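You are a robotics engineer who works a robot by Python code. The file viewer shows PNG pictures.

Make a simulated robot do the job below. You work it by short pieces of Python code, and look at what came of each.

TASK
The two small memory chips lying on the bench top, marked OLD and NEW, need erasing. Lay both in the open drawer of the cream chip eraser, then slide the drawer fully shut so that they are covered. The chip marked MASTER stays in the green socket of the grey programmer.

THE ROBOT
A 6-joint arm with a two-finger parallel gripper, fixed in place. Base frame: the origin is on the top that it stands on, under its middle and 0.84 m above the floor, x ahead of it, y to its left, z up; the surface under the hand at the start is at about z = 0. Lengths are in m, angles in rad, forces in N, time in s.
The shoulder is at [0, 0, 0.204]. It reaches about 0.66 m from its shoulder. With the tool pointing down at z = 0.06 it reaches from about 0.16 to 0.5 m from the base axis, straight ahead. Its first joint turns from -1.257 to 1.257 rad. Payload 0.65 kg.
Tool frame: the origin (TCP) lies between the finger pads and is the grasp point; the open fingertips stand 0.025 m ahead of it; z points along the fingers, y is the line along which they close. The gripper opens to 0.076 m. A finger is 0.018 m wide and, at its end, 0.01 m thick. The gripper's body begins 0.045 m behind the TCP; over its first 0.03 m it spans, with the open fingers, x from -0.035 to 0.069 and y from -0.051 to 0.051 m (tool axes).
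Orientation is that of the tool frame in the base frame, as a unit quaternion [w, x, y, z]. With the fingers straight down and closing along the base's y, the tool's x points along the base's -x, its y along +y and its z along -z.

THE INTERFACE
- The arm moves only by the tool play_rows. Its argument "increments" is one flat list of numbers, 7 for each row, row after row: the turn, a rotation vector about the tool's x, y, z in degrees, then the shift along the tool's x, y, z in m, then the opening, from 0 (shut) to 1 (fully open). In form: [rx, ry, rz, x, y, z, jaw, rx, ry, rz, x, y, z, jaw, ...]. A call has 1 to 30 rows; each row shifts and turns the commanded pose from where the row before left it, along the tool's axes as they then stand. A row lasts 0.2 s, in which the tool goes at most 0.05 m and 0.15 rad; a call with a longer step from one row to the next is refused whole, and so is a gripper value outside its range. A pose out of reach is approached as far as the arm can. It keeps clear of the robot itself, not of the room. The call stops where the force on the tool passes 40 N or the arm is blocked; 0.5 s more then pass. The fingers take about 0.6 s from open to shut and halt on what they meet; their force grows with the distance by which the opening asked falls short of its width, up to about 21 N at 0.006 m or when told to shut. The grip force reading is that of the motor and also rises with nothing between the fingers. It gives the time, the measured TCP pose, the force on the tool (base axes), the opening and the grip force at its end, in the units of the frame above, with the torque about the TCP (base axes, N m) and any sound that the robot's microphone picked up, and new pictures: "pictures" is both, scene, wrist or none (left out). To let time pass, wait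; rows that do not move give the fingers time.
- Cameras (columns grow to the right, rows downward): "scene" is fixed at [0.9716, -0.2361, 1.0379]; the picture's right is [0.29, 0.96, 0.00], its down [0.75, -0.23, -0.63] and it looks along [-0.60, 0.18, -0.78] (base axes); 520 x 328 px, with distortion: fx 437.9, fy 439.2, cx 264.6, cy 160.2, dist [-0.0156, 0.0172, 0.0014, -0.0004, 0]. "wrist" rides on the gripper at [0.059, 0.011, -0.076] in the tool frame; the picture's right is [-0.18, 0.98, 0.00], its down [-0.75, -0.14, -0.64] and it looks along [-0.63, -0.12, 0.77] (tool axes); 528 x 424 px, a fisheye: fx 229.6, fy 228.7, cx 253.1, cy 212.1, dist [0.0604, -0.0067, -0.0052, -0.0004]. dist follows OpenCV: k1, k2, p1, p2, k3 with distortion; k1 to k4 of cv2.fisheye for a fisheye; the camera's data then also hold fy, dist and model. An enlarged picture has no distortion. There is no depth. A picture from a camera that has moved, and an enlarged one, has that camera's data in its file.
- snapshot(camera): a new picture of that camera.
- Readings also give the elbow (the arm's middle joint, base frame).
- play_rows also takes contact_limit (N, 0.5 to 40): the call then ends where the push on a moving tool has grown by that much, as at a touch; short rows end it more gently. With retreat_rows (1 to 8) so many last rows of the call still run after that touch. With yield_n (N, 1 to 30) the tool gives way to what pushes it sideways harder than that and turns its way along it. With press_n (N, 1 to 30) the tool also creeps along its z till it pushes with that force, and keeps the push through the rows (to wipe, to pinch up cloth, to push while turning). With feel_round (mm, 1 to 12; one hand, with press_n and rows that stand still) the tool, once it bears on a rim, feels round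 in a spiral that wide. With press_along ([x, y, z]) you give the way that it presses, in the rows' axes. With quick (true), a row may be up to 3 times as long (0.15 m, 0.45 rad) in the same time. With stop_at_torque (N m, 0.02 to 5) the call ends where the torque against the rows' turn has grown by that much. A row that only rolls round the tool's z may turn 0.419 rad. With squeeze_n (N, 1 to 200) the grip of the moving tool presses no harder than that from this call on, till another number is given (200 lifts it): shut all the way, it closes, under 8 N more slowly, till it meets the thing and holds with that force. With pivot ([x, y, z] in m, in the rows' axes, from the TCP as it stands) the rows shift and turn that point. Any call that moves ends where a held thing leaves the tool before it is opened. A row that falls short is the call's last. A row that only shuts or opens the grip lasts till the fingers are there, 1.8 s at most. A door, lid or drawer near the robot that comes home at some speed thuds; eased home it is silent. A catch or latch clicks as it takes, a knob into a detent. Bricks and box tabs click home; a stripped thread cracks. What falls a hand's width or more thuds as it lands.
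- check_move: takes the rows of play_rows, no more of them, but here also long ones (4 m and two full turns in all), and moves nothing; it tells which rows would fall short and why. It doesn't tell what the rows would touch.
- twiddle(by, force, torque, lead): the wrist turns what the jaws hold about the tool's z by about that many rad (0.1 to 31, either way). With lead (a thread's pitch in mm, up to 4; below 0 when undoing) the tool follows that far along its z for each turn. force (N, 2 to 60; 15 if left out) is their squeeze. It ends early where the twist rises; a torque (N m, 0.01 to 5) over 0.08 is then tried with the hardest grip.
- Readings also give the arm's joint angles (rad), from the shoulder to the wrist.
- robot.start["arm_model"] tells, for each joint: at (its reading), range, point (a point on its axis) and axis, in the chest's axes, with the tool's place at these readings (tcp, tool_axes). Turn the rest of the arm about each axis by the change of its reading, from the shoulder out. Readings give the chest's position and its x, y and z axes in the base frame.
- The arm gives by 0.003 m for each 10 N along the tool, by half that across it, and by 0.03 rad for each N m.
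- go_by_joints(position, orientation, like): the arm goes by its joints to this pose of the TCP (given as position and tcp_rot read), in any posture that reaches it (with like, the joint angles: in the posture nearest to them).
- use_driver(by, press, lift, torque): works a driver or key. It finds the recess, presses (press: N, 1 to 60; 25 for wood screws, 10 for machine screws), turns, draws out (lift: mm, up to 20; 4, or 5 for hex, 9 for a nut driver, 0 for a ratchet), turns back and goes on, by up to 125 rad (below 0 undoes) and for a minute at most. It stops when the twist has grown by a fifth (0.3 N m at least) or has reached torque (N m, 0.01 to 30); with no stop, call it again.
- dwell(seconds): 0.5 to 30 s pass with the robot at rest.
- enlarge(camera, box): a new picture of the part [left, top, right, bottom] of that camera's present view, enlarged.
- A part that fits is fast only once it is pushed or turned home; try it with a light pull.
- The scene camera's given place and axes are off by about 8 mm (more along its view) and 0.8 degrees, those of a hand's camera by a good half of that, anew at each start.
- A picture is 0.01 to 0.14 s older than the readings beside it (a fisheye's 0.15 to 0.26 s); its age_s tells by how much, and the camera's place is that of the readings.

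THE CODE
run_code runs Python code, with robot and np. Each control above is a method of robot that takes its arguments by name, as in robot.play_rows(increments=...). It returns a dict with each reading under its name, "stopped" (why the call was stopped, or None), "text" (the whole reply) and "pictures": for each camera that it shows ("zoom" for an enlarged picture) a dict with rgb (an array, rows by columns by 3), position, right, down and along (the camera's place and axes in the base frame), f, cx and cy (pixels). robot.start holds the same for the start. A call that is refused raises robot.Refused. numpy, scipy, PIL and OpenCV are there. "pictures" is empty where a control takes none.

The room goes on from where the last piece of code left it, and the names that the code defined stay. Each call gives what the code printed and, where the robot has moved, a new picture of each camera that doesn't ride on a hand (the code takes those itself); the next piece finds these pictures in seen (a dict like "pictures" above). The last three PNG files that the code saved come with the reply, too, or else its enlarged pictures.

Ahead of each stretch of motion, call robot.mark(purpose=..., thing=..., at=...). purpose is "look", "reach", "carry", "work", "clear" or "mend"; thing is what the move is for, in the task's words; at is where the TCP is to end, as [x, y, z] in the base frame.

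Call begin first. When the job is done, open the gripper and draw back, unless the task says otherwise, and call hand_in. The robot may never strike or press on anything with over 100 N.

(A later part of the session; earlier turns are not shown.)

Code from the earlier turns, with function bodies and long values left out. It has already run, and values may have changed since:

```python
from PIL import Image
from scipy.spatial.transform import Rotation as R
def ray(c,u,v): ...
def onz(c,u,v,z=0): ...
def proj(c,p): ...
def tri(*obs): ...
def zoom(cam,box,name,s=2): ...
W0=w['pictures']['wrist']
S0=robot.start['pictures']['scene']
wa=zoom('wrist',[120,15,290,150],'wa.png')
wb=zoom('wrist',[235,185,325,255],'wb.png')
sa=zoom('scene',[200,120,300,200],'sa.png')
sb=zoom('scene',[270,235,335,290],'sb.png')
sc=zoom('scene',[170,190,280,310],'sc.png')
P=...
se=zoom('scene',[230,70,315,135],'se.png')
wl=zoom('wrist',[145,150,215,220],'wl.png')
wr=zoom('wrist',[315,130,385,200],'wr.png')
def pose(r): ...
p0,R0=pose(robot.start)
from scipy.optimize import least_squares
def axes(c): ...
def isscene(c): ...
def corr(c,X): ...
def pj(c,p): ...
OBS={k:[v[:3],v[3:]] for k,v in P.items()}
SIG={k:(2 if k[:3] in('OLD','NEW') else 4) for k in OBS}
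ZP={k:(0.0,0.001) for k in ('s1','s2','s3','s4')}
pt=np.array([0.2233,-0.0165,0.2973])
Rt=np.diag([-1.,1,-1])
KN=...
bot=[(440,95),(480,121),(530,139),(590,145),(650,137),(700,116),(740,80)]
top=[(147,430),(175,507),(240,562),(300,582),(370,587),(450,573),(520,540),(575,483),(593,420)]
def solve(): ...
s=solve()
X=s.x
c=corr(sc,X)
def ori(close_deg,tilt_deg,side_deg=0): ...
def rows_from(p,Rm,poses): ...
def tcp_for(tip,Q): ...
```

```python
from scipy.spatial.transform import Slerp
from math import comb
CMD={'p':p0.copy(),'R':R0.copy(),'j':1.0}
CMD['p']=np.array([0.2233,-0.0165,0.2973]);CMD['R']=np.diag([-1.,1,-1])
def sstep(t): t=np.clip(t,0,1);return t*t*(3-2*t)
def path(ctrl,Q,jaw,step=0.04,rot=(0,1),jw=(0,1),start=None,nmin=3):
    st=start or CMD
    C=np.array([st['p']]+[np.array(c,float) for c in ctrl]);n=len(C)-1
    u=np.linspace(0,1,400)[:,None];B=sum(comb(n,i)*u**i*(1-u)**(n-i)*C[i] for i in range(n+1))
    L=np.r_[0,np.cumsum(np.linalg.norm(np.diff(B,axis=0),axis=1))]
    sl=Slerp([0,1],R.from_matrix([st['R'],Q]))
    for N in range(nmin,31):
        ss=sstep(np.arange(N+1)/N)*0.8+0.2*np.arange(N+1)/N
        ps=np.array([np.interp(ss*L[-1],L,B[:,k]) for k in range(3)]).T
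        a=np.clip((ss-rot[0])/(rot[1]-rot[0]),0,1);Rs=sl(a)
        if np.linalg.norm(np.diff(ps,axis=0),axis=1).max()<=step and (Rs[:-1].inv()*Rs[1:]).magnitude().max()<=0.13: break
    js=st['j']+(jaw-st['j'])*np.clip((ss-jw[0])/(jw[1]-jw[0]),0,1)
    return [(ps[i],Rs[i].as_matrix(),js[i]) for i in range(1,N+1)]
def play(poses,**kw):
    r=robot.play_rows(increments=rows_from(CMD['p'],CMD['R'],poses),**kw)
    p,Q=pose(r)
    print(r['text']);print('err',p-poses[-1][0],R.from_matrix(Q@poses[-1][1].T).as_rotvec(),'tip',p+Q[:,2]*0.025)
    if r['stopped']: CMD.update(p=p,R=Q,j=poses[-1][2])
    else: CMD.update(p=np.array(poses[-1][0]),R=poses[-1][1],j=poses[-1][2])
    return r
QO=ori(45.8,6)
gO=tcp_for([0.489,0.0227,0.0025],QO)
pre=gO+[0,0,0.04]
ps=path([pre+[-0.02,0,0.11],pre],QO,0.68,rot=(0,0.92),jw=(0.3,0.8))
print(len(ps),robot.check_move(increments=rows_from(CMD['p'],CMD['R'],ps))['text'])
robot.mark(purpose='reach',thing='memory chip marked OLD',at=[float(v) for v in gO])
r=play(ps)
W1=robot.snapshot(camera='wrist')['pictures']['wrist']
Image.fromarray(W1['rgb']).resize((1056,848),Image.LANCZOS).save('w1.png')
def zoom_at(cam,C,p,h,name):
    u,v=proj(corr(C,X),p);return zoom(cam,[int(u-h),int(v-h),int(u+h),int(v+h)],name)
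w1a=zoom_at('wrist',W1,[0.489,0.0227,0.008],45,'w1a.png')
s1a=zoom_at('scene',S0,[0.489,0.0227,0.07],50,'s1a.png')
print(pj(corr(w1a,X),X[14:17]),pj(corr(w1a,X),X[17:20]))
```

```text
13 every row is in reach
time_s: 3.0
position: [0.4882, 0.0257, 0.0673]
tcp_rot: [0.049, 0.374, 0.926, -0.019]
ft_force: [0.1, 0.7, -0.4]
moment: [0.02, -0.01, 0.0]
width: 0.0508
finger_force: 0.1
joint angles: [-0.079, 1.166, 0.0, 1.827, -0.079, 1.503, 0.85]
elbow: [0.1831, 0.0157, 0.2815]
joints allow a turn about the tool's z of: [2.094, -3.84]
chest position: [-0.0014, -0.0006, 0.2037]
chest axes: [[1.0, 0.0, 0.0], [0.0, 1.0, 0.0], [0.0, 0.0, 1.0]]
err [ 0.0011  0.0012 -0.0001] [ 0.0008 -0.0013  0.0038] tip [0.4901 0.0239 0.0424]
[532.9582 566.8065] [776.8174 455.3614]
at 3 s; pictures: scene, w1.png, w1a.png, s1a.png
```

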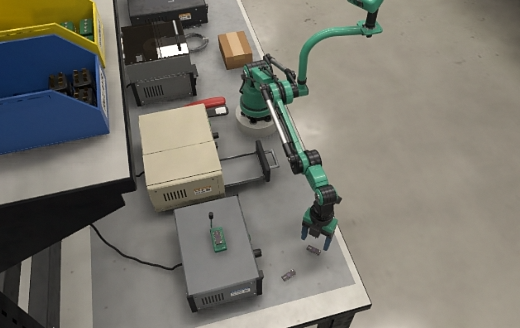

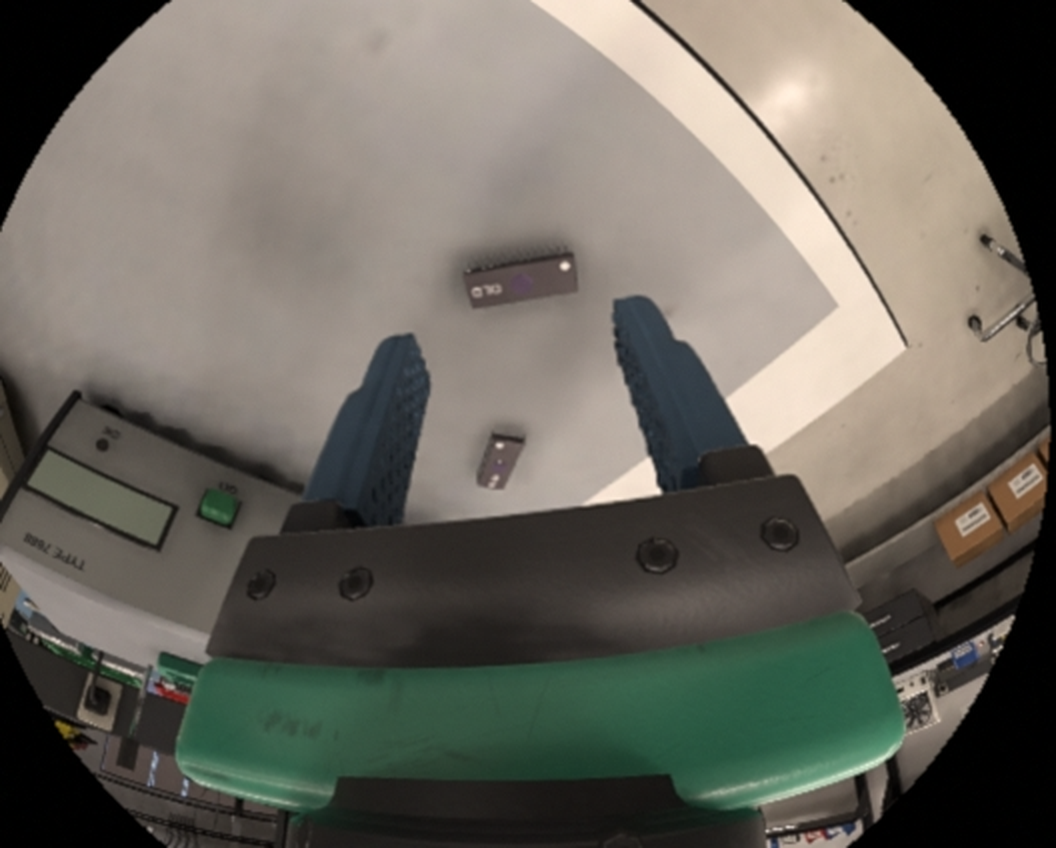

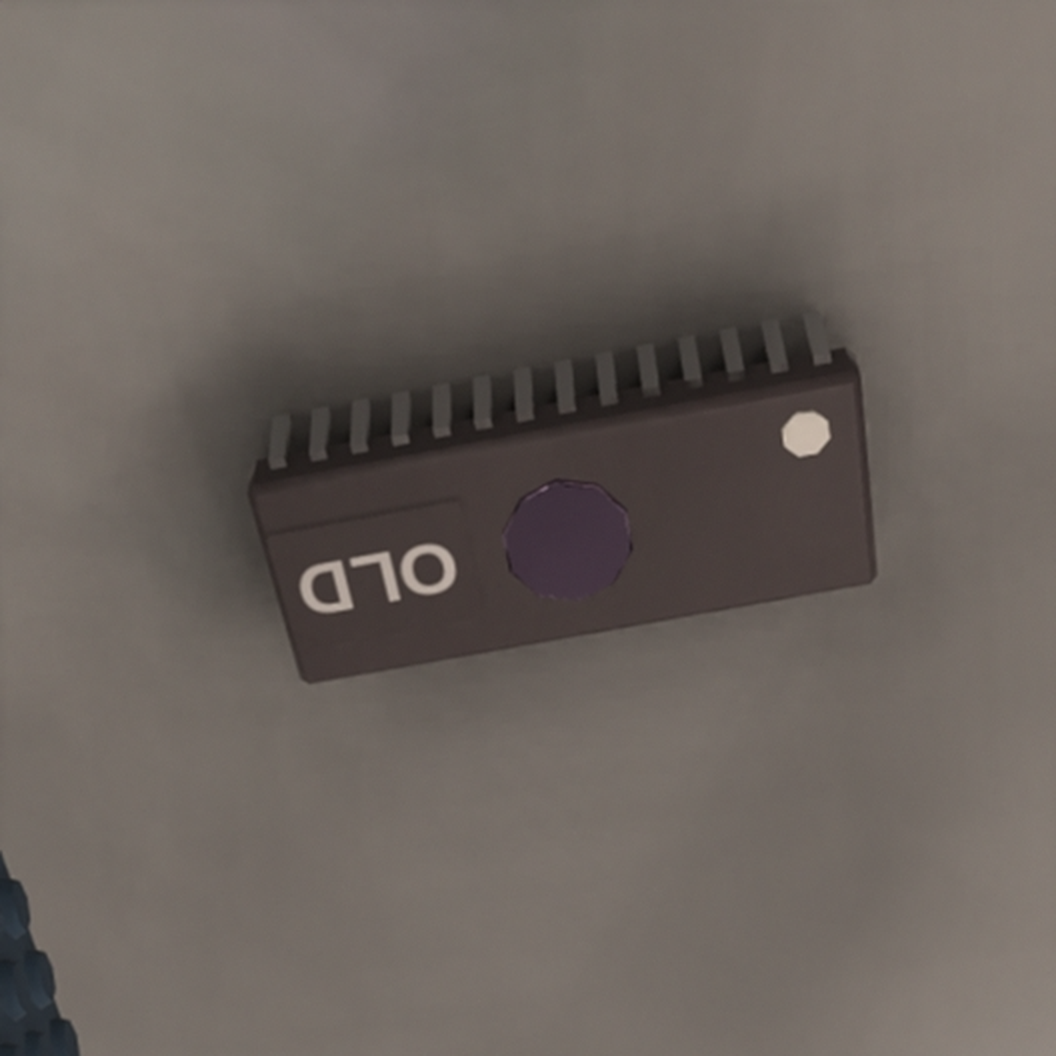

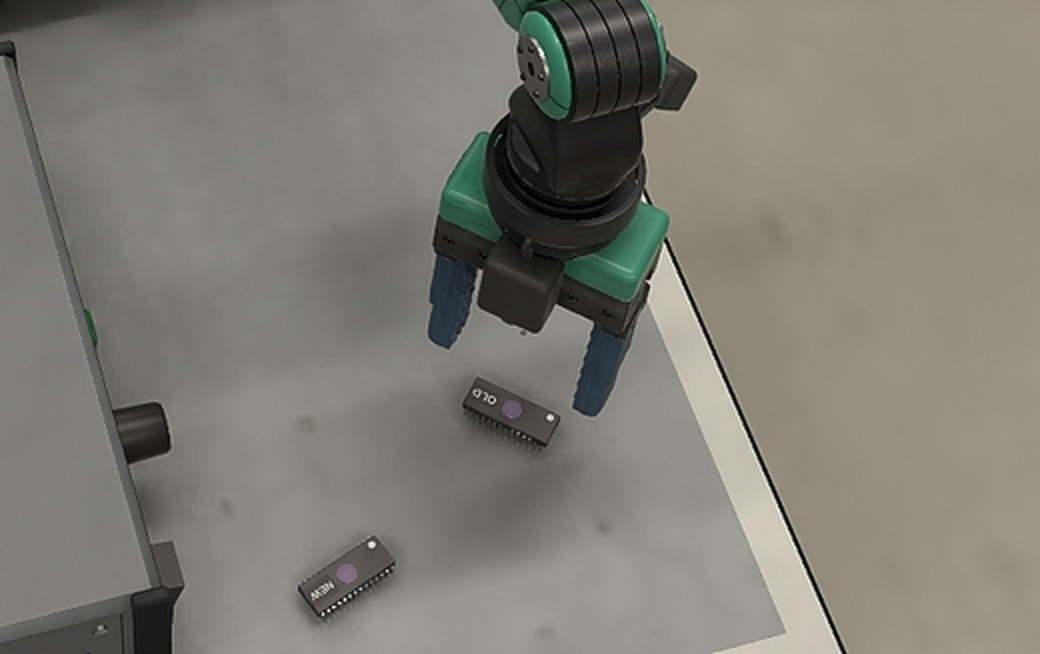

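```python
w1b=zoom_at('wrist',W1,[0.537,-0.0605,0.008],30,'w1b.png')
s1b=zoom_at('scene',S0,[0.489,0.0227,0.03],25,'s1b.png')
p1,R1=pose(r)
def tool_from_cam(c):
    Ra=axes(W0).T@Rt; ta=axes(W0).T@(pt-W0['position'])
    return c['position']+axes(c)@ta, axes(c)@Ra
print(tool_from_cam(W1),p1,R1)
for sg in (-1,1): print(pj(corr(s1b,X),p1+R1@[-.009,sg*0.0254,0.025]))
```

```text
(array([0.486 , 0.0255, 0.0659]), array([[-0.7152,  0.6954,  0.0703],
       [ 0.6917,  0.7186, -0.0714],
       [-0.1002, -0.0025, -0.995 ]])) [0.4882 0.0257 0.0673] [[-0.7155  0.6944  0.0765]
 [ 0.6907  0.7196 -0.0718]
 [-0.1049  0.0015 -0.9945]]
[400.2751 285.9241]
[641.1781 399.9518]
at 3 s; pictures: w1b.png, s1b.png
```

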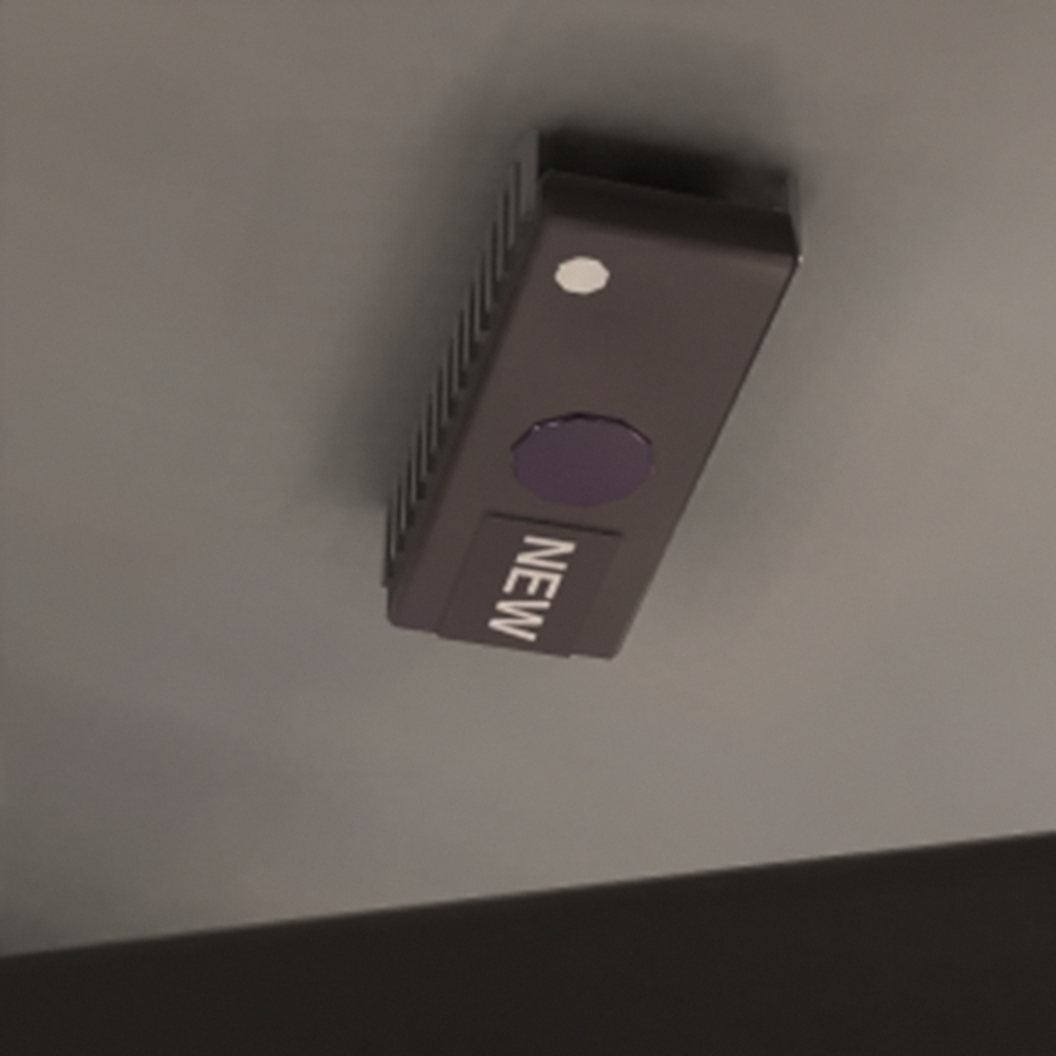

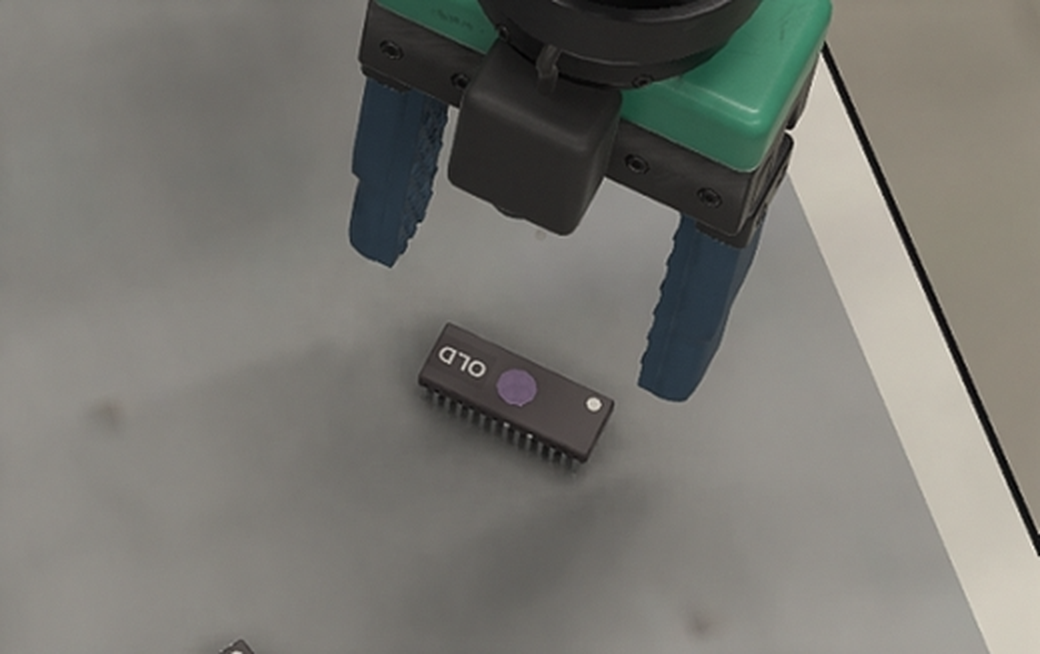

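```python
pc,Rc=tool_from_cam(W1)
OBS['OLDwin'].append((w1a,568,541));OBS['OLDdot'].append((w1a,806,433));OBS['NEWwin'].append((w1b,582,461));OBS['NEWdot'].append((w1b,582,275))
for k in ('OLDwin','OLDdot','NEWwin','NEWdot'): SIG[k]=4
KN+=[(s1b,391,268,pc+Rc@[-.009,-.0262,.025],5),(s1b,638,385,pc+Rc@[-.009,.0262,.025],5)]
s=solve();X=s.x
c=corr(w1a,X)
for z in (0.006,0.008,0.01):
    q=np.array([onz(c,*p,z) for p in [(249,490),(861,378),(876,581),(303,684)]]);d=q[1]-q[0]+q[2]-q[3]
    print(q.mean(0),[round(float(np.linalg.norm(q[i]-q[(i+1)%4])),4) for i in range(4)],np.degrees(np.arctan2(d[1],d[0])))
for z in (-0.002,0,0.002): print(z,np.linalg.norm(onz(c,282,416,z)-onz(c,812,314,z))/13)
```

```text
cost 18.826988460468588 58
[ 0.0016 -0.0017 -0.0061  0.0016 -0.0219 -0.0212 -0.0029  0.0023 -0.0024
  0.0034 -0.003   0.0035  0.071   0.0447]
[0.0033 0.0038 0.0021 0.0032 0.0027 0.002  0.0005 0.0005 0.0009 0.0015
 0.0016 0.0036 0.0008 0.001 ]
OLDwin [0.4903 0.0243 0.0071] [0.0005 0.0005 0.001 ]
OLDdot [0.4975 0.0376 0.0073] [0.0005 0.0005 0.001 ]
NEWwin [ 0.539  -0.0587  0.0048] [0.0006 0.0007 0.0007]
NEWdot [ 0.5303 -0.046   0.0049] [0.0005 0.0007 0.0007]
s1 [ 0.4703 -0.0546 -0.0004] [0.0008 0.0008 0.0008]
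s2 [ 0.4968 -0.0951 -0.0009] [0.0009 0.0008 0.0008]
s3 [ 0.5441  0.0441 -0.0005] [0.0009 0.0008 0.0008]
s4 [ 0.5783  0.0077 -0.0007] [0.0009 0.0008 0.0008]
h1 [0.1691 0.002  0.053 ] [0.001  0.001  0.0026]
h2 [0.2347 0.0016 0.0542] [0.001  0.001  0.0022]
f1 [ 0.1468 -0.0359  0.0791] [0.001  0.001  0.0026]
f2 [ 0.2583 -0.0361  0.0805] [0.001 0.001 0.002]
t1 [ 0.1558 -0.0465  0.0418] [0.0011 0.001  0.0027]
t2 [ 0.2491 -0.0463  0.0412] [0.0011 0.0011 0.0022]
c1 [ 0.1502 -0.1642  0.1182] [0.001  0.0012 0.002 ]
c2 [ 0.2552 -0.1637  0.1183] [0.0011 0.0011 0.0017]
[0.4906 0.0241 0.006 ] [0.0359, 0.0129, 0.0358, 0.0132] 45.776569382387656
[0.4899 0.0249 0.008 ] [0.0354, 0.0127, 0.0353, 0.013] 45.77656938238771
[0.4892 0.0257 0.01  ] [0.0349, 0.0126, 0.0348, 0.0128] 45.776569382387706
-0.002 0.002486891683150346
0 0.002451829096575653
0.002 0.0024167665100009606
at 3 s; pictures: none, as the robot has not moved
```

```python
gO=tcp_for([0.4912,0.0234,0.002],QO)
robot.mark(purpose='reach',thing='memory chip marked OLD',at=[float(v) for v in gO])
r=play(path([gO],QO,0.68,step=0.01),contact_limit=3)
W2=robot.snapshot(camera='wrist')['pictures']['wrist']
w2a=zoom_at('wrist',W2,[0.490,0.024,0.008],70,'w2a.png')
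s2a=zoom_at('scene',S0,[0.490,0.024,0.02],25,'s2a.png')
print(tool_from_cam(W2))
```

```text
time_s: 5.1
position: [0.4904, 0.0268, 0.0282]
tcp_rot: [0.049, 0.374, 0.926, -0.019]
ft_force: [-0.7, -0.7, -0.5]
moment: [0.01, 0.01, -0.02]
width: 0.0508
finger_force: 0.1
joint angles: [-0.082, 1.281, 0.0, 1.916, -0.079, 1.503, 0.852]
elbow: [0.1922, 0.0171, 0.258]
joints allow a turn about the tool's z of: [2.094, -3.84]
chest position: [-0.0014, -0.0006, 0.2037]
chest axes: [[1.0, 0.0, 0.0], [0.0, 1.0, 0.0], [0.0, 0.0, 1.0]]
err [0.0011 0.0016 0.0013] [ 0.0008 -0.0013  0.0038] tip [0.4923 0.025  0.0033]
(array([0.4896, 0.0264, 0.0294]), array([[-0.7152,  0.6951,  0.0738],
       [ 0.6914,  0.719 , -0.0715],
       [-0.1028, -0.0001, -0.9947]]))
at 5 s; pictures: scene, w2a.png, s2a.png
```

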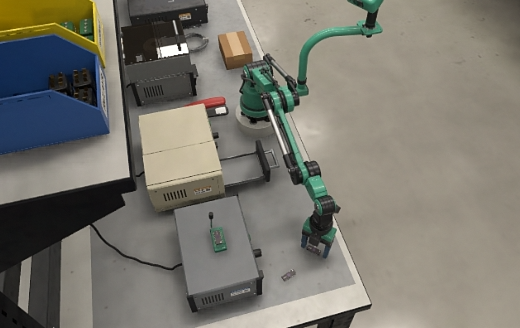

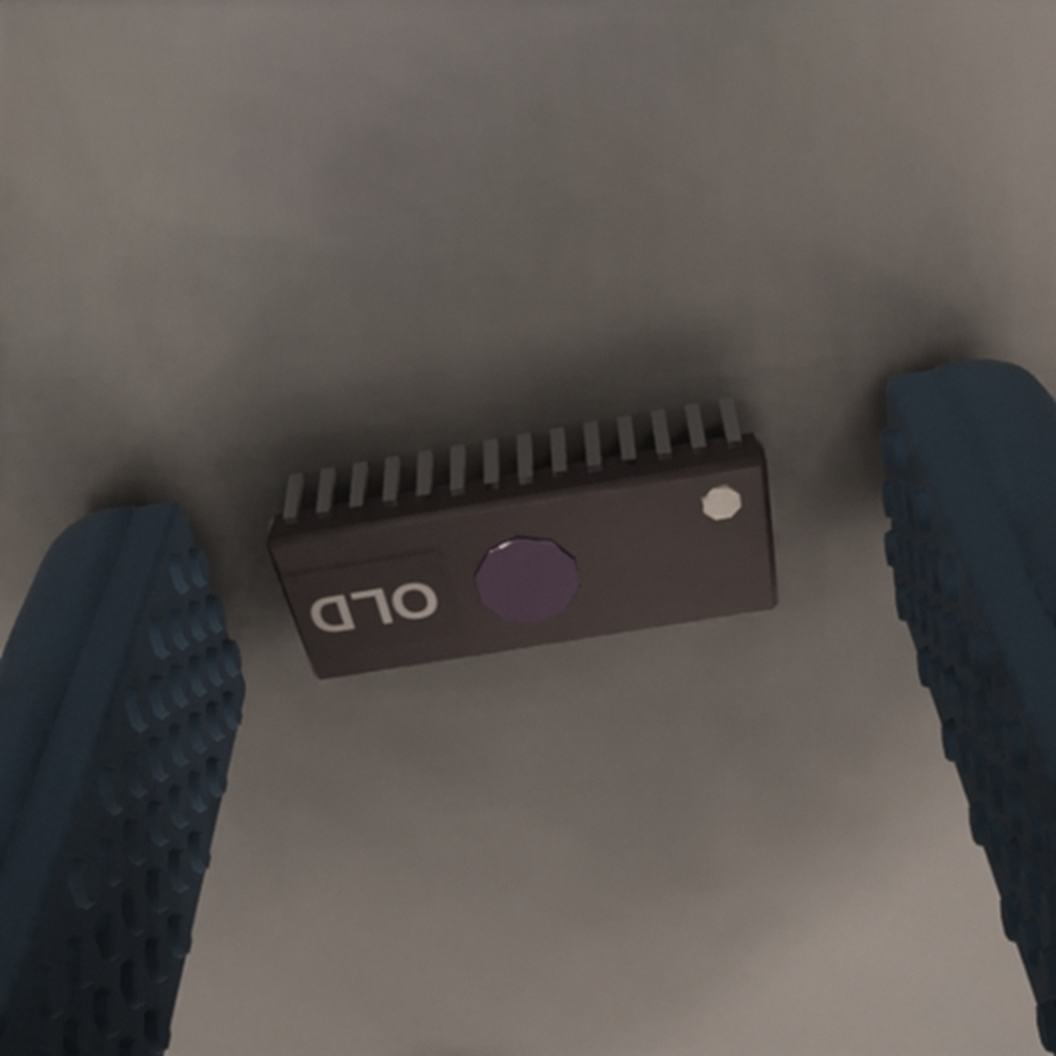

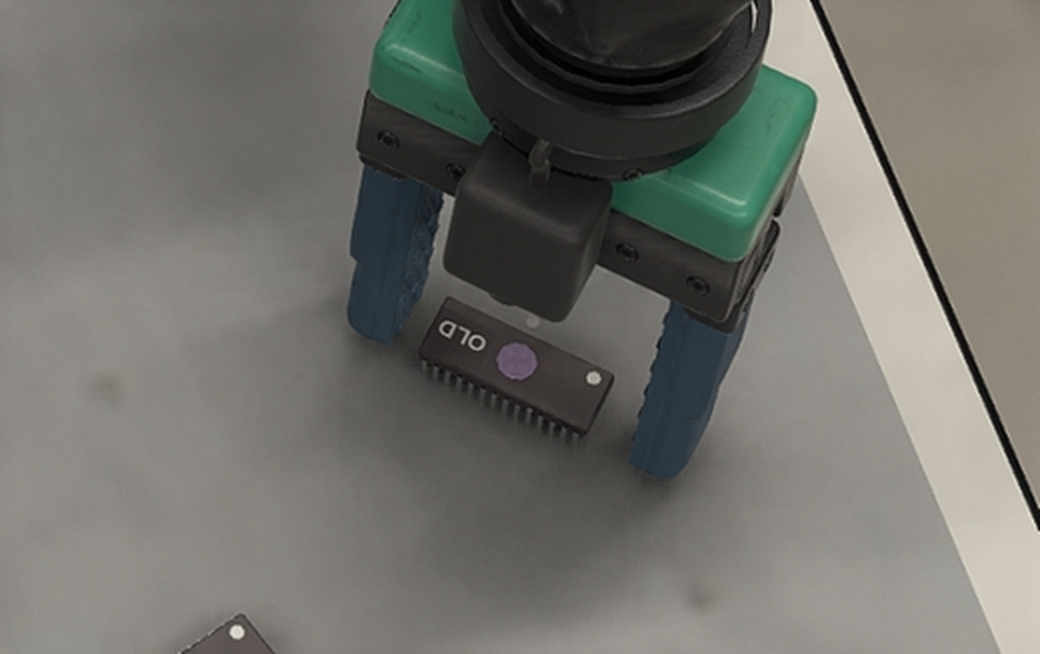

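```python
a,b=corr(w2a,X),corr(s2a,X)
for k,v in {'fl':(245,690,388,344),'fr':(893,575,631,461),'win':(527,580,516,360),'dot':(721,503,594,378),'cl':(318,679,417,352),'cr':(777,607,586,427)}.items():
    print(k,tri((a,*v[:2]),(b,*v[2:])))
for z in (-0.002,0,0.002): print(z,np.linalg.norm(onz(a,296,475,z)-onz(a,726,400,z))/13, onz(a,296,475,z), onz(b,423,373,z))
```

```text
fl (array([0.4794, 0.0004, 0.0067]), [0.0003506448169386321, 0.00035064481693854144])
fr (array([0.5154, 0.0382, 0.0056]), [0.000934316351619437, 0.0009343163516194902])
win (array([0.4906, 0.0233, 0.0089]), [0.00025738522520470667, 0.0002573852252046458])
dot (array([0.4982, 0.0367, 0.0088]), [0.0004923606384038099, 0.0004923606384037347])
cl (array([0.4832, 0.0053, 0.0076]), [0.00019018664380383653, 0.00019018664380383269])
cr (array([0.5079, 0.0318, 0.0086]), [0.0003292471554845693, 0.0003292471554844521])
-0.002 0.0025679467429271037 [ 0.4748  0.0147 -0.002 ] [ 0.4835  0.0073 -0.002 ]
0 0.002519147762646735 [0.4743 0.0159 0.    ] [0.4845 0.0069 0.    ]
0.002 0.0024703487823663686 [0.4738 0.0171 0.002 ] [0.4854 0.0064 0.002 ]
at 5 s; pictures: none, as the robot has not moved
```

```python
gO=gO+[0,0,-0.0025]-QO[:,1]*0.001
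r=play([(gO,QO,0.68),(gO,QO,0.0)],squeeze_n=10)
W3=robot.snapshot(camera='wrist')['pictures']['wrist']
w3a=zoom_at('wrist',W3,[0.490,0.024,0.008],70,'w3a.png')
s3a=zoom_at('scene',S0,[0.490,0.024,0.02],25,'s3a.png')
print(tool_from_cam(W3))
```

```text
time_s: 7.3
position: [0.4903, 0.0257, 0.0261]
tcp_rot: [0.049, 0.374, 0.926, -0.019]
ft_force: [-0.1, 0.4, 0.6]
moment: [0.04, -0.01, 0.03]
width: 0.0366
finger_force: 10.4
joint angles: [-0.08, 1.281, 0.0, 1.929, -0.079, 1.503, 0.85]
elbow: [0.1913, 0.0156, 0.2602]
joints allow a turn about the tool's z of: [2.094, -3.84]
chest position: [-0.0014, -0.0006, 0.2037]
chest axes: [[1.0, 0.0, 0.0], [0.0, 1.0, 0.0], [0.0, 0.0, 1.0]]
err [0.0017 0.0012 0.0017] [ 0.0008 -0.0013  0.0038] tip [0.4922 0.0239 0.0012]
(array([0.4907, 0.0258, 0.0259]), array([[-0.7153,  0.695 ,  0.0729],
       [ 0.6913,  0.719 , -0.0724],
       [-0.1027, -0.0014, -0.9947]]))
at 7 s; pictures: scene, w3a.png, s3a.png
```

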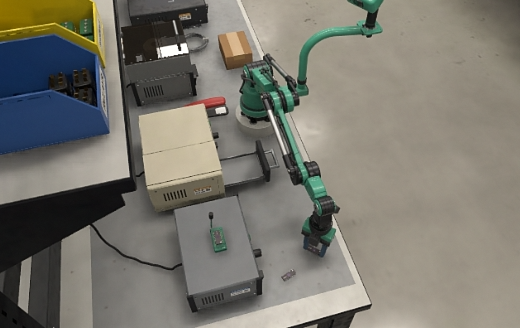

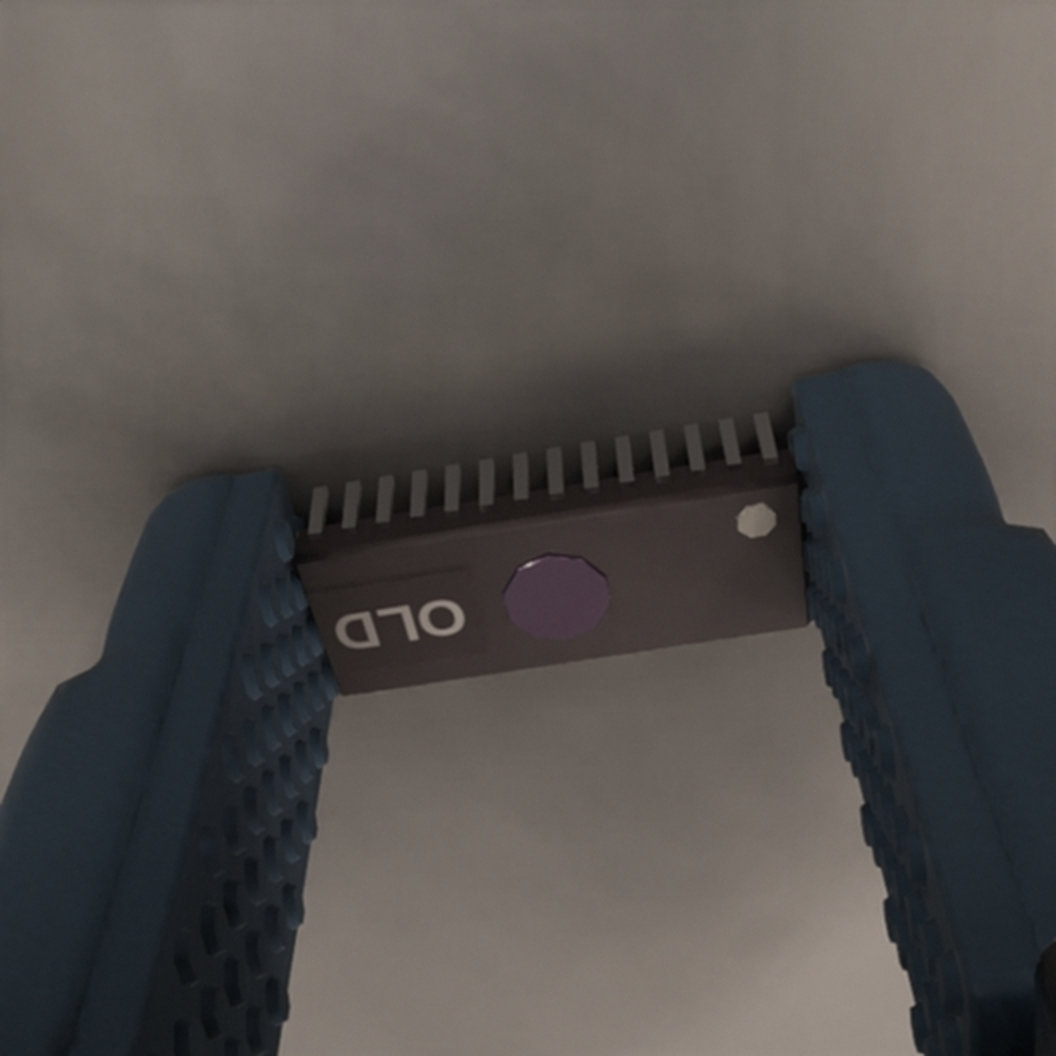

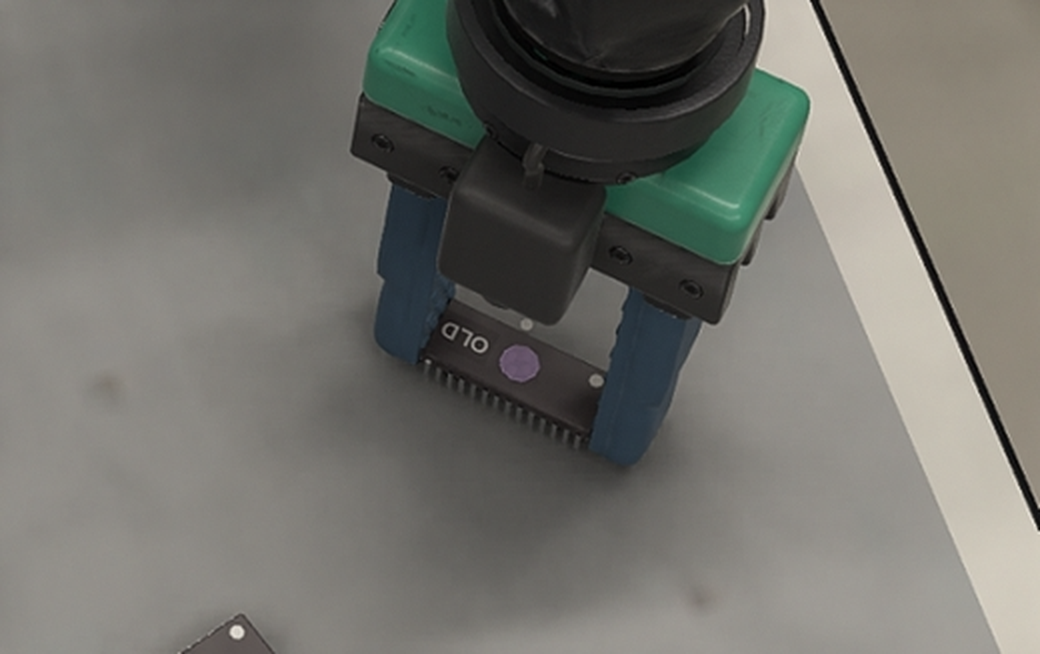

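```python
OB={'eraser':([0.0,-0.36,0],[0.268,-0.162,0.121]),'plate':([0.145,-0.046,0.01],[0.26,-0.028,0.082]),'handle':([0.168,-0.03,0.044],[0.236,0.007,0.056]),
'wall1':([0.154,-0.163,0.028],[0.158,-0.046,0.044]),'wall2':([0.247,-0.163,0.028],[0.251,-0.046,0.044]),
'prog':([0.32,-0.30,0],[0.57,-0.135,0.10]),'knob':([0.47,-0.137,0.035],[0.50,-0.113,0.07]),'sw':([0.52,-0.137,0.03],[0.555,-0.123,0.07]),'eknob':([0.05,-0.163,0.03],[0.14,-0.138,0.10])}
def gpts(j):
    h=max(j*0.038,0.0)
    bx=[([-.009,h,0],[.009,h+.010,.025]),([-.009,-h-.010,0],[.009,-h,.025]),([-.011,h,-.045],[.011,h+.014,0]),([-.011,-h-.014,-.045],[.011,-h,0]),
        ([-.02,-.042,-.085],[.02,.042,-.045]),([-.036,-.014,-.08],[-.02,.014,-.045]),([.02,-.015,-.10],[.075,.035,-.05]),([-.032,-.032,-.19],[.032,.032,-.085])]
    return np.concatenate([np.stack(np.meshgrid(*[np.linspace(a[k],b[k],7) for k in range(3)]),-1).reshape(-1,3) for a,b in bx])
def clear(ps,j=None,start=None):
    st=start or CMD;out={k:9 for k in OB};prev=(st['p'],st['R'],st['j'])
    for cur in ps:
        for t in (0.25,0.5,0.75,1):
            G=gpts(j if j is not None else cur[2]);Pw=(1-t)*(G@prev[1].T+prev[0])+t*(G@cur[1].T+cur[0])
            for k,(a,b) in OB.items(): out[k]=min(out[k],round(float(np.linalg.norm(np.maximum(0,np.maximum(np.array(a)-Pw,Pw-np.array(b))),axis=1).min()),3))
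        prev=cur
    return out
QpO=ori(90,6)
pO=tcp_for([0.184,-0.100,0.033],QpO)
ab=pO+[0,0,0.02]
ps=path([gO+[0,0,0.13],ab+[0.03,0,0.13],ab+[0,0,0.08],ab],QpO,0,rot=(0.08,0.75))
print(len(ps),clear(ps,0.5),robot.check_move(increments=rows_from(CMD['p'],CMD['R'],ps))['text'])
print(np.array([p[0] for p in ps]))
```

```text
16 {'eraser': 0.02, 'plate': 0.021, 'handle': 0.041, 'wall1': 0.019, 'wall2': 0.055, 'prog': 0.062, 'knob': 0.094, 'sw': 0.117, 'eknob': 0.027} every row is in reach
[[ 0.4881  0.0243  0.0339]
 [ 0.4844  0.0226  0.0502]
 [ 0.4747  0.0183  0.0706]
 [ 0.4577  0.0108  0.0919]
 [ 0.4342  0.0005  0.1118]
 [ 0.4058 -0.0119  0.1292]
 [ 0.3737 -0.0256  0.1434]
 [ 0.3395 -0.0401  0.1542]
 [ 0.3043 -0.0547  0.1609]
 [ 0.2694 -0.0688  0.1628]
 [ 0.2365 -0.0816  0.1587]
 [ 0.2085 -0.0919  0.1465]
 [ 0.1904 -0.0978  0.1259]
 [ 0.1833 -0.0997  0.1042]
 [ 0.1816 -0.1     0.0874]
 [ 0.1814 -0.1     0.0779]]
at 7 s; pictures: scene
```

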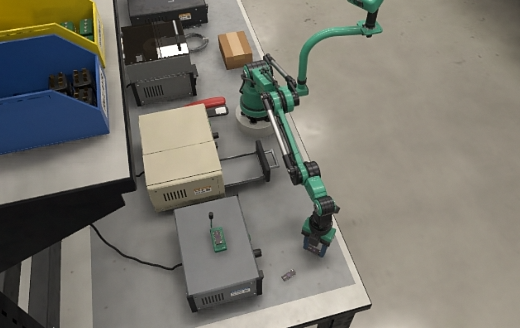

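```python
robot.mark(purpose='carry',thing='memory chip marked OLD',at=[float(v) for v in pO])
r=play(ps)
W4=robot.snapshot(camera='wrist')['pictures']['wrist']
Image.fromarray(W4['rgb']).resize((1056,848),Image.LANCZOS).save('w4.png')
s4a=zoom_at('scene',S0,[0.2,-0.09,0.07],40,'s4a.png')
print(tool_from_cam(W4))
```

```text
time_s: 11.0
position: [0.1829, -0.0991, 0.0766]
tcp_rot: [0.051, 0.002, 0.999, 0.001]
ft_force: [0.8, 0.0, -1.0]
moment: [-0.03, -0.01, 0.01]
width: 0.0366
finger_force: 10.2
joint angles: [0.534, -0.129, 0.0, 2.505, 0.052, 1.484, -0.532]
elbow: [-0.025, 0.0138, 0.4008]
joints allow a turn about the tool's z of: [3.491, -2.443]
chest position: [-0.0014, -0.0006, 0.2037]
chest axes: [[1.0, 0.0, 0.0], [0.0, 1.0, 0.0], [0.0, 0.0, 1.0]]
err [ 0.0015  0.0009 -0.0013] [ 0.0022  0.0027 -0.0039] tip [ 0.1854 -0.0991  0.0517]
(array([ 0.185 , -0.0979,  0.0768]), array([[-0.995 ,  0.0028,  0.1001],
       [ 0.0031,  1.    ,  0.0027],
       [-0.1001,  0.003 , -0.995 ]]))
at 11 s; pictures: scene, w4.png, s4a.png
```

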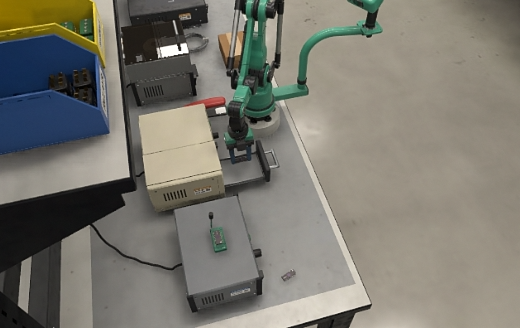

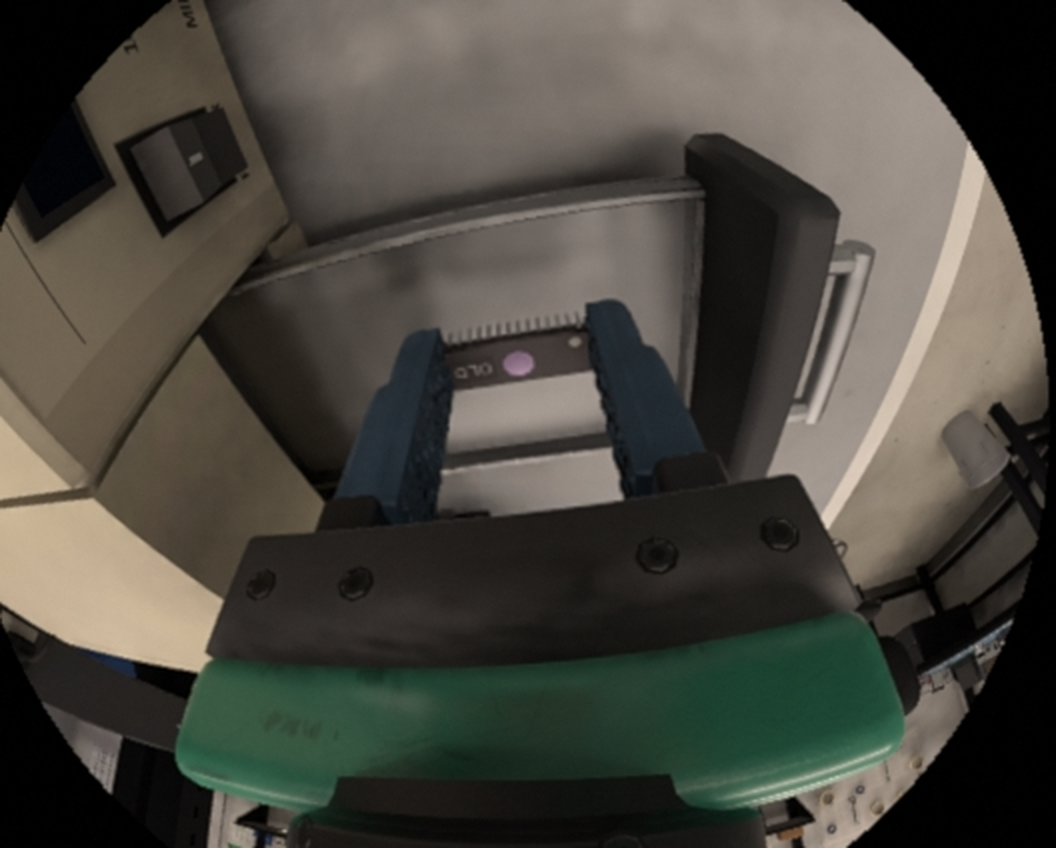

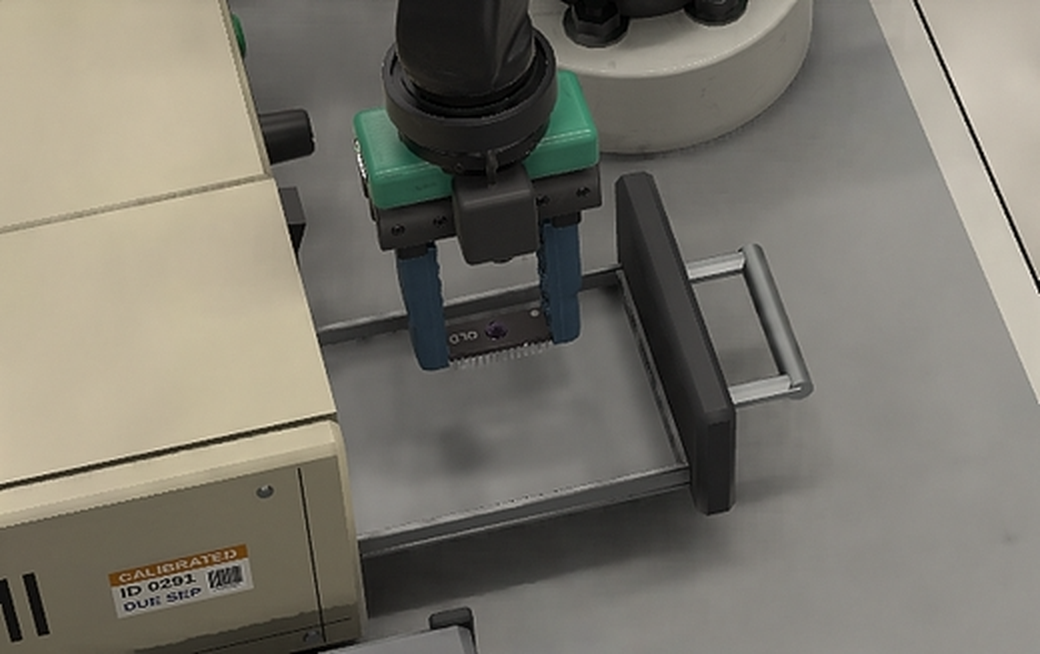

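```python
w4b=zoom('wrist',[225,195,305,260],'w4b.png')
w4c=zoom('wrist',[320,55,445,220],'w4c.png')
s4b=zoom_at('scene',S0,[0.2,-0.05,0.05],26,'s4b.png')
```

```text
at 11 s; pictures: w4b.png, w4c.png, s4b.png
```

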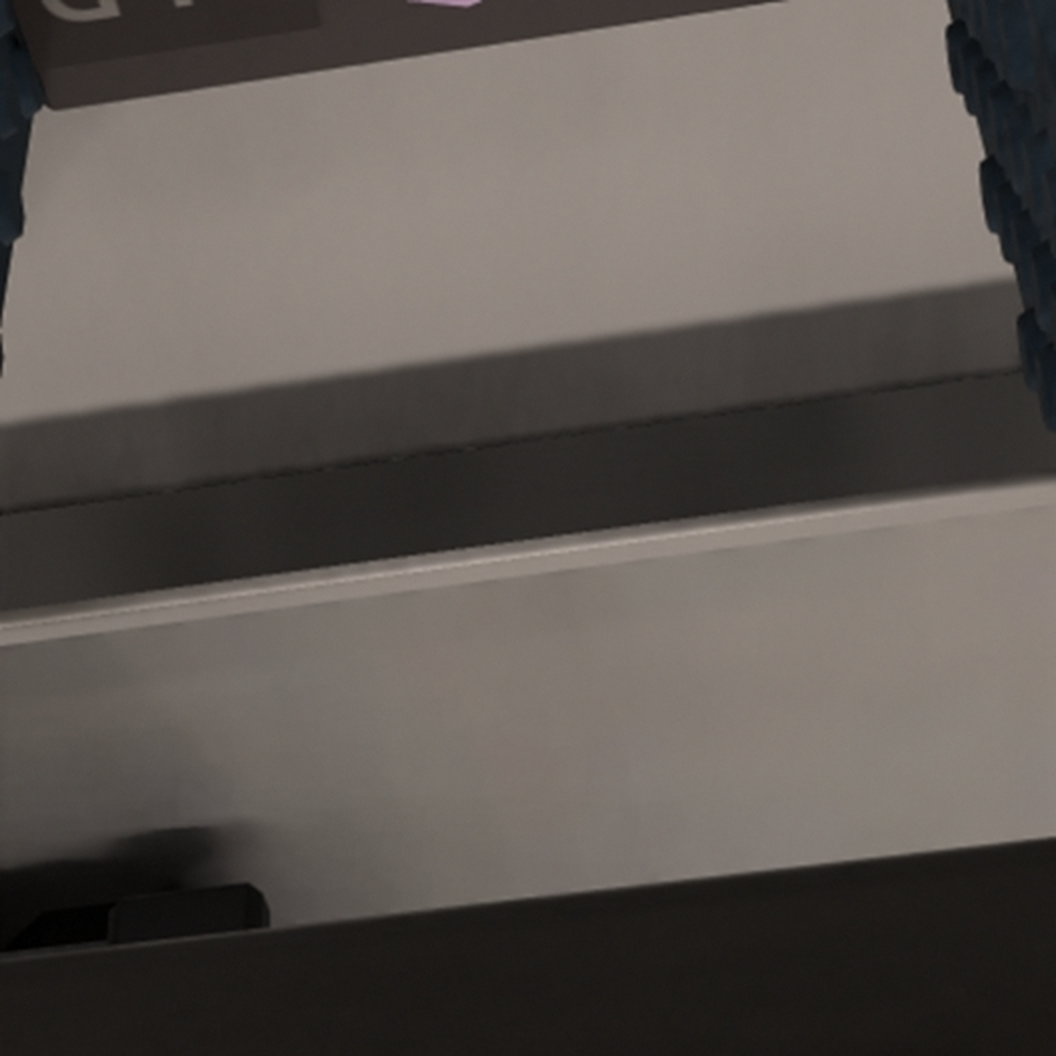

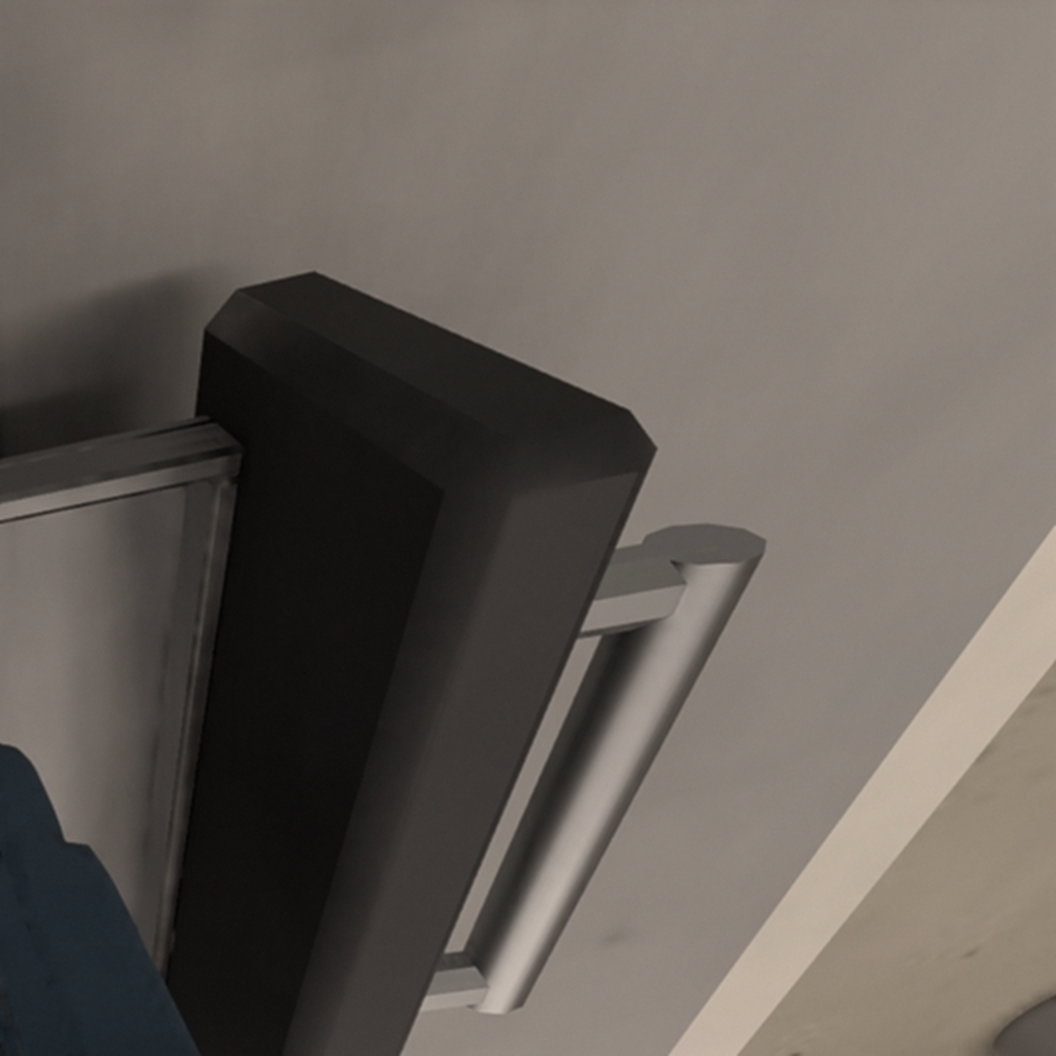

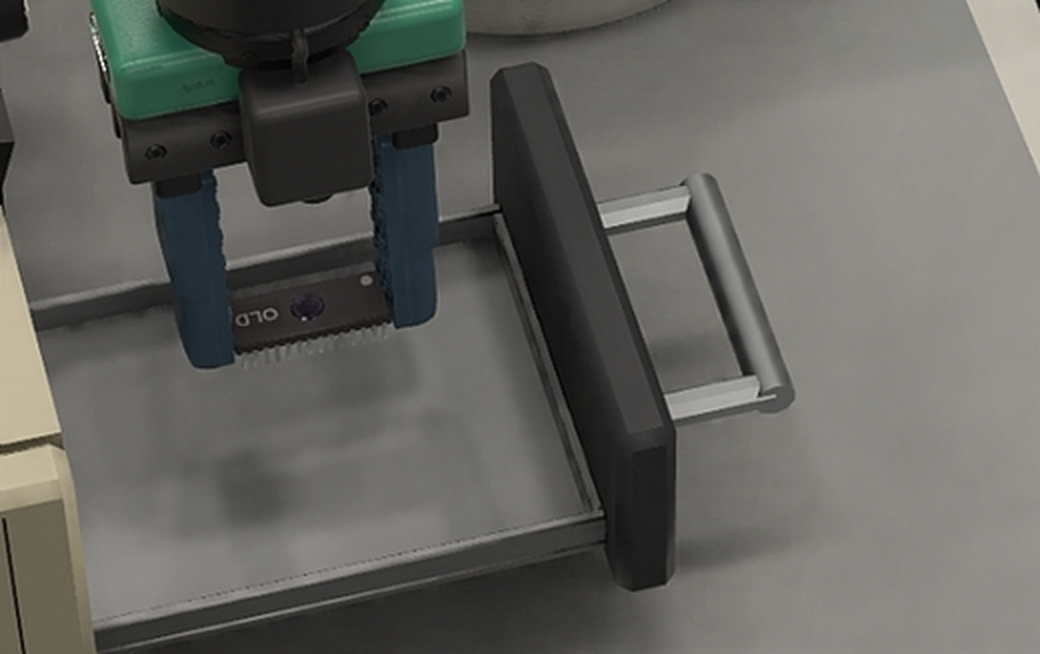

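```python
def onax(c,u,v,k,val):
    o,d=ray(c,u,v);return o+d*(val-o[k])/d[k]
a,b,c,d=corr(w4b,X),corr(s4b,X),corr(w4c,X),corr(wa,X)
for z in (0.036,0.038,0.04,0.042,0.044): print(z,onz(a,528,556,z),onz(b,350,569,z),onz(d,590,877,z))
for x in (0.246,0.248,0.25): print([onax(a,528,v,0,x) for v in (542,440,347)])
print('handle near',tri((c,705,543),(b,699,187),(d,893,486)))
print('handle far',tri((c,499,1000),(b,777,398),(d,926,757)))
print('t1',tri((c,241,462),(b,497,207),(d,696,461)))
print('chip win',tri((corr(W4,X),258.8,181.2),(b,307,306)))
print('chip win at grasp',tri((corr(w3a,X),556,597),(corr(s3a,X),519,363)))
```

```text
0.036 [ 0.255  -0.1039  0.036 ] [ 0.2461 -0.1024  0.036 ] [ 0.2501 -0.112   0.036 ]
0.038 [ 0.2526 -0.1037  0.038 ] [ 0.2476 -0.1027  0.038 ] [ 0.2496 -0.1114  0.038 ]
0.04 [ 0.2502 -0.1035  0.04  ] [ 0.249  -0.1029  0.04  ] [ 0.2491 -0.1108  0.04  ]
0.042 [ 0.2478 -0.1032  0.042 ] [ 0.2505 -0.1032  0.042 ] [ 0.2486 -0.1102  0.042 ]
0.044 [ 0.2454 -0.103   0.044 ] [ 0.2519 -0.1034  0.044 ] [ 0.2481 -0.1096  0.044 ]
[array([ 0.246 , -0.103 ,  0.0425]), array([ 0.246 , -0.1025,  0.0348]), array([ 0.246 , -0.102 ,  0.0273])]
[array([ 0.248 , -0.1032,  0.0408]), array([ 0.248 , -0.1027,  0.033 ]), array([ 0.248 , -0.1022,  0.0254])]
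[array([ 0.25  , -0.1034,  0.0391]), array([ 0.25  , -0.1029,  0.0312]), array([ 0.25  , -0.1024,  0.0235])]
handle near (array([0.1707, 0.0007, 0.0505]), [0.0016656981448862833, 0.0005822138629556598, 0.0013210119522268388])
handle far (array([0.2349, 0.0006, 0.0516]), [0.0020882792665924015, 0.0009247597899251903, 0.0024831156845023833])
t1 (array([ 0.1566, -0.0459,  0.0432]), [0.0004423969155407806, 0.0010217570068099242, 0.0012953832895268532])
chip win (array([ 0.1881, -0.0981,  0.0598]), [0.0003929763170378873, 0.000392976317037906])
chip win at grasp (array([0.4922, 0.0237, 0.0101]), [0.00012113401514530303, 0.00012113401514539049])
at 11 s; pictures: none, as the robot has not moved
```

```python
dz=np.cumsum([4,5,4,2,1.5,1.2,1,1,1,1,1,1])*1e-3
ps=[(CMD['p']+[-0.003*min(1,z/0.013),0,-z],QpO,0) for z in dz]
r=play(ps,contact_limit=2.5)
W5=robot.snapshot(camera='wrist')['pictures']['wrist']
w5a=zoom('wrist',[185,100,335,250],'w5a.png')
s5a=zoom_at('scene',S0,[0.2,-0.08,0.05],26,'s5a.png')
print(tool_from_cam(W5))
```

```text
time_s: 13.6
position: [0.1803, -0.0988, 0.0581]
tcp_rot: [0.051, 0.002, 0.999, 0.001]
ft_force: [0.3, -0.5, 0.3]
moment: [0.04, -0.01, -0.01]
width: 0.0366
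finger_force: 10.2
joint angles: [0.55, 0.028, 0.0, 2.7, 0.054, 1.484, -0.548]
elbow: [0.0044, -0.0037, 0.4038]
joints allow a turn about the tool's z of: [3.491, -2.443]
chest position: [-0.0014, -0.0006, 0.2037]
chest axes: [[1.0, 0.0, 0.0], [0.0, 1.0, 0.0], [0.0, 0.0, 1.0]]
stopped in row 10: the force on the tool changed by as much as was asked; the commanded pose now lies on the row's line, as far along as the tool got
err [0.0019 0.0012 0.0039] [ 0.0022  0.0027 -0.0039] tip [ 0.1828 -0.0988  0.0332]
(array([ 0.1799, -0.1002,  0.0567]), array([[-0.9951,  0.0044,  0.099 ],
       [ 0.0044,  1.    ,  0.0003],
       [-0.099 ,  0.0008, -0.9951]]))
at 14 s; pictures: scene, w5a.png, s5a.png
```

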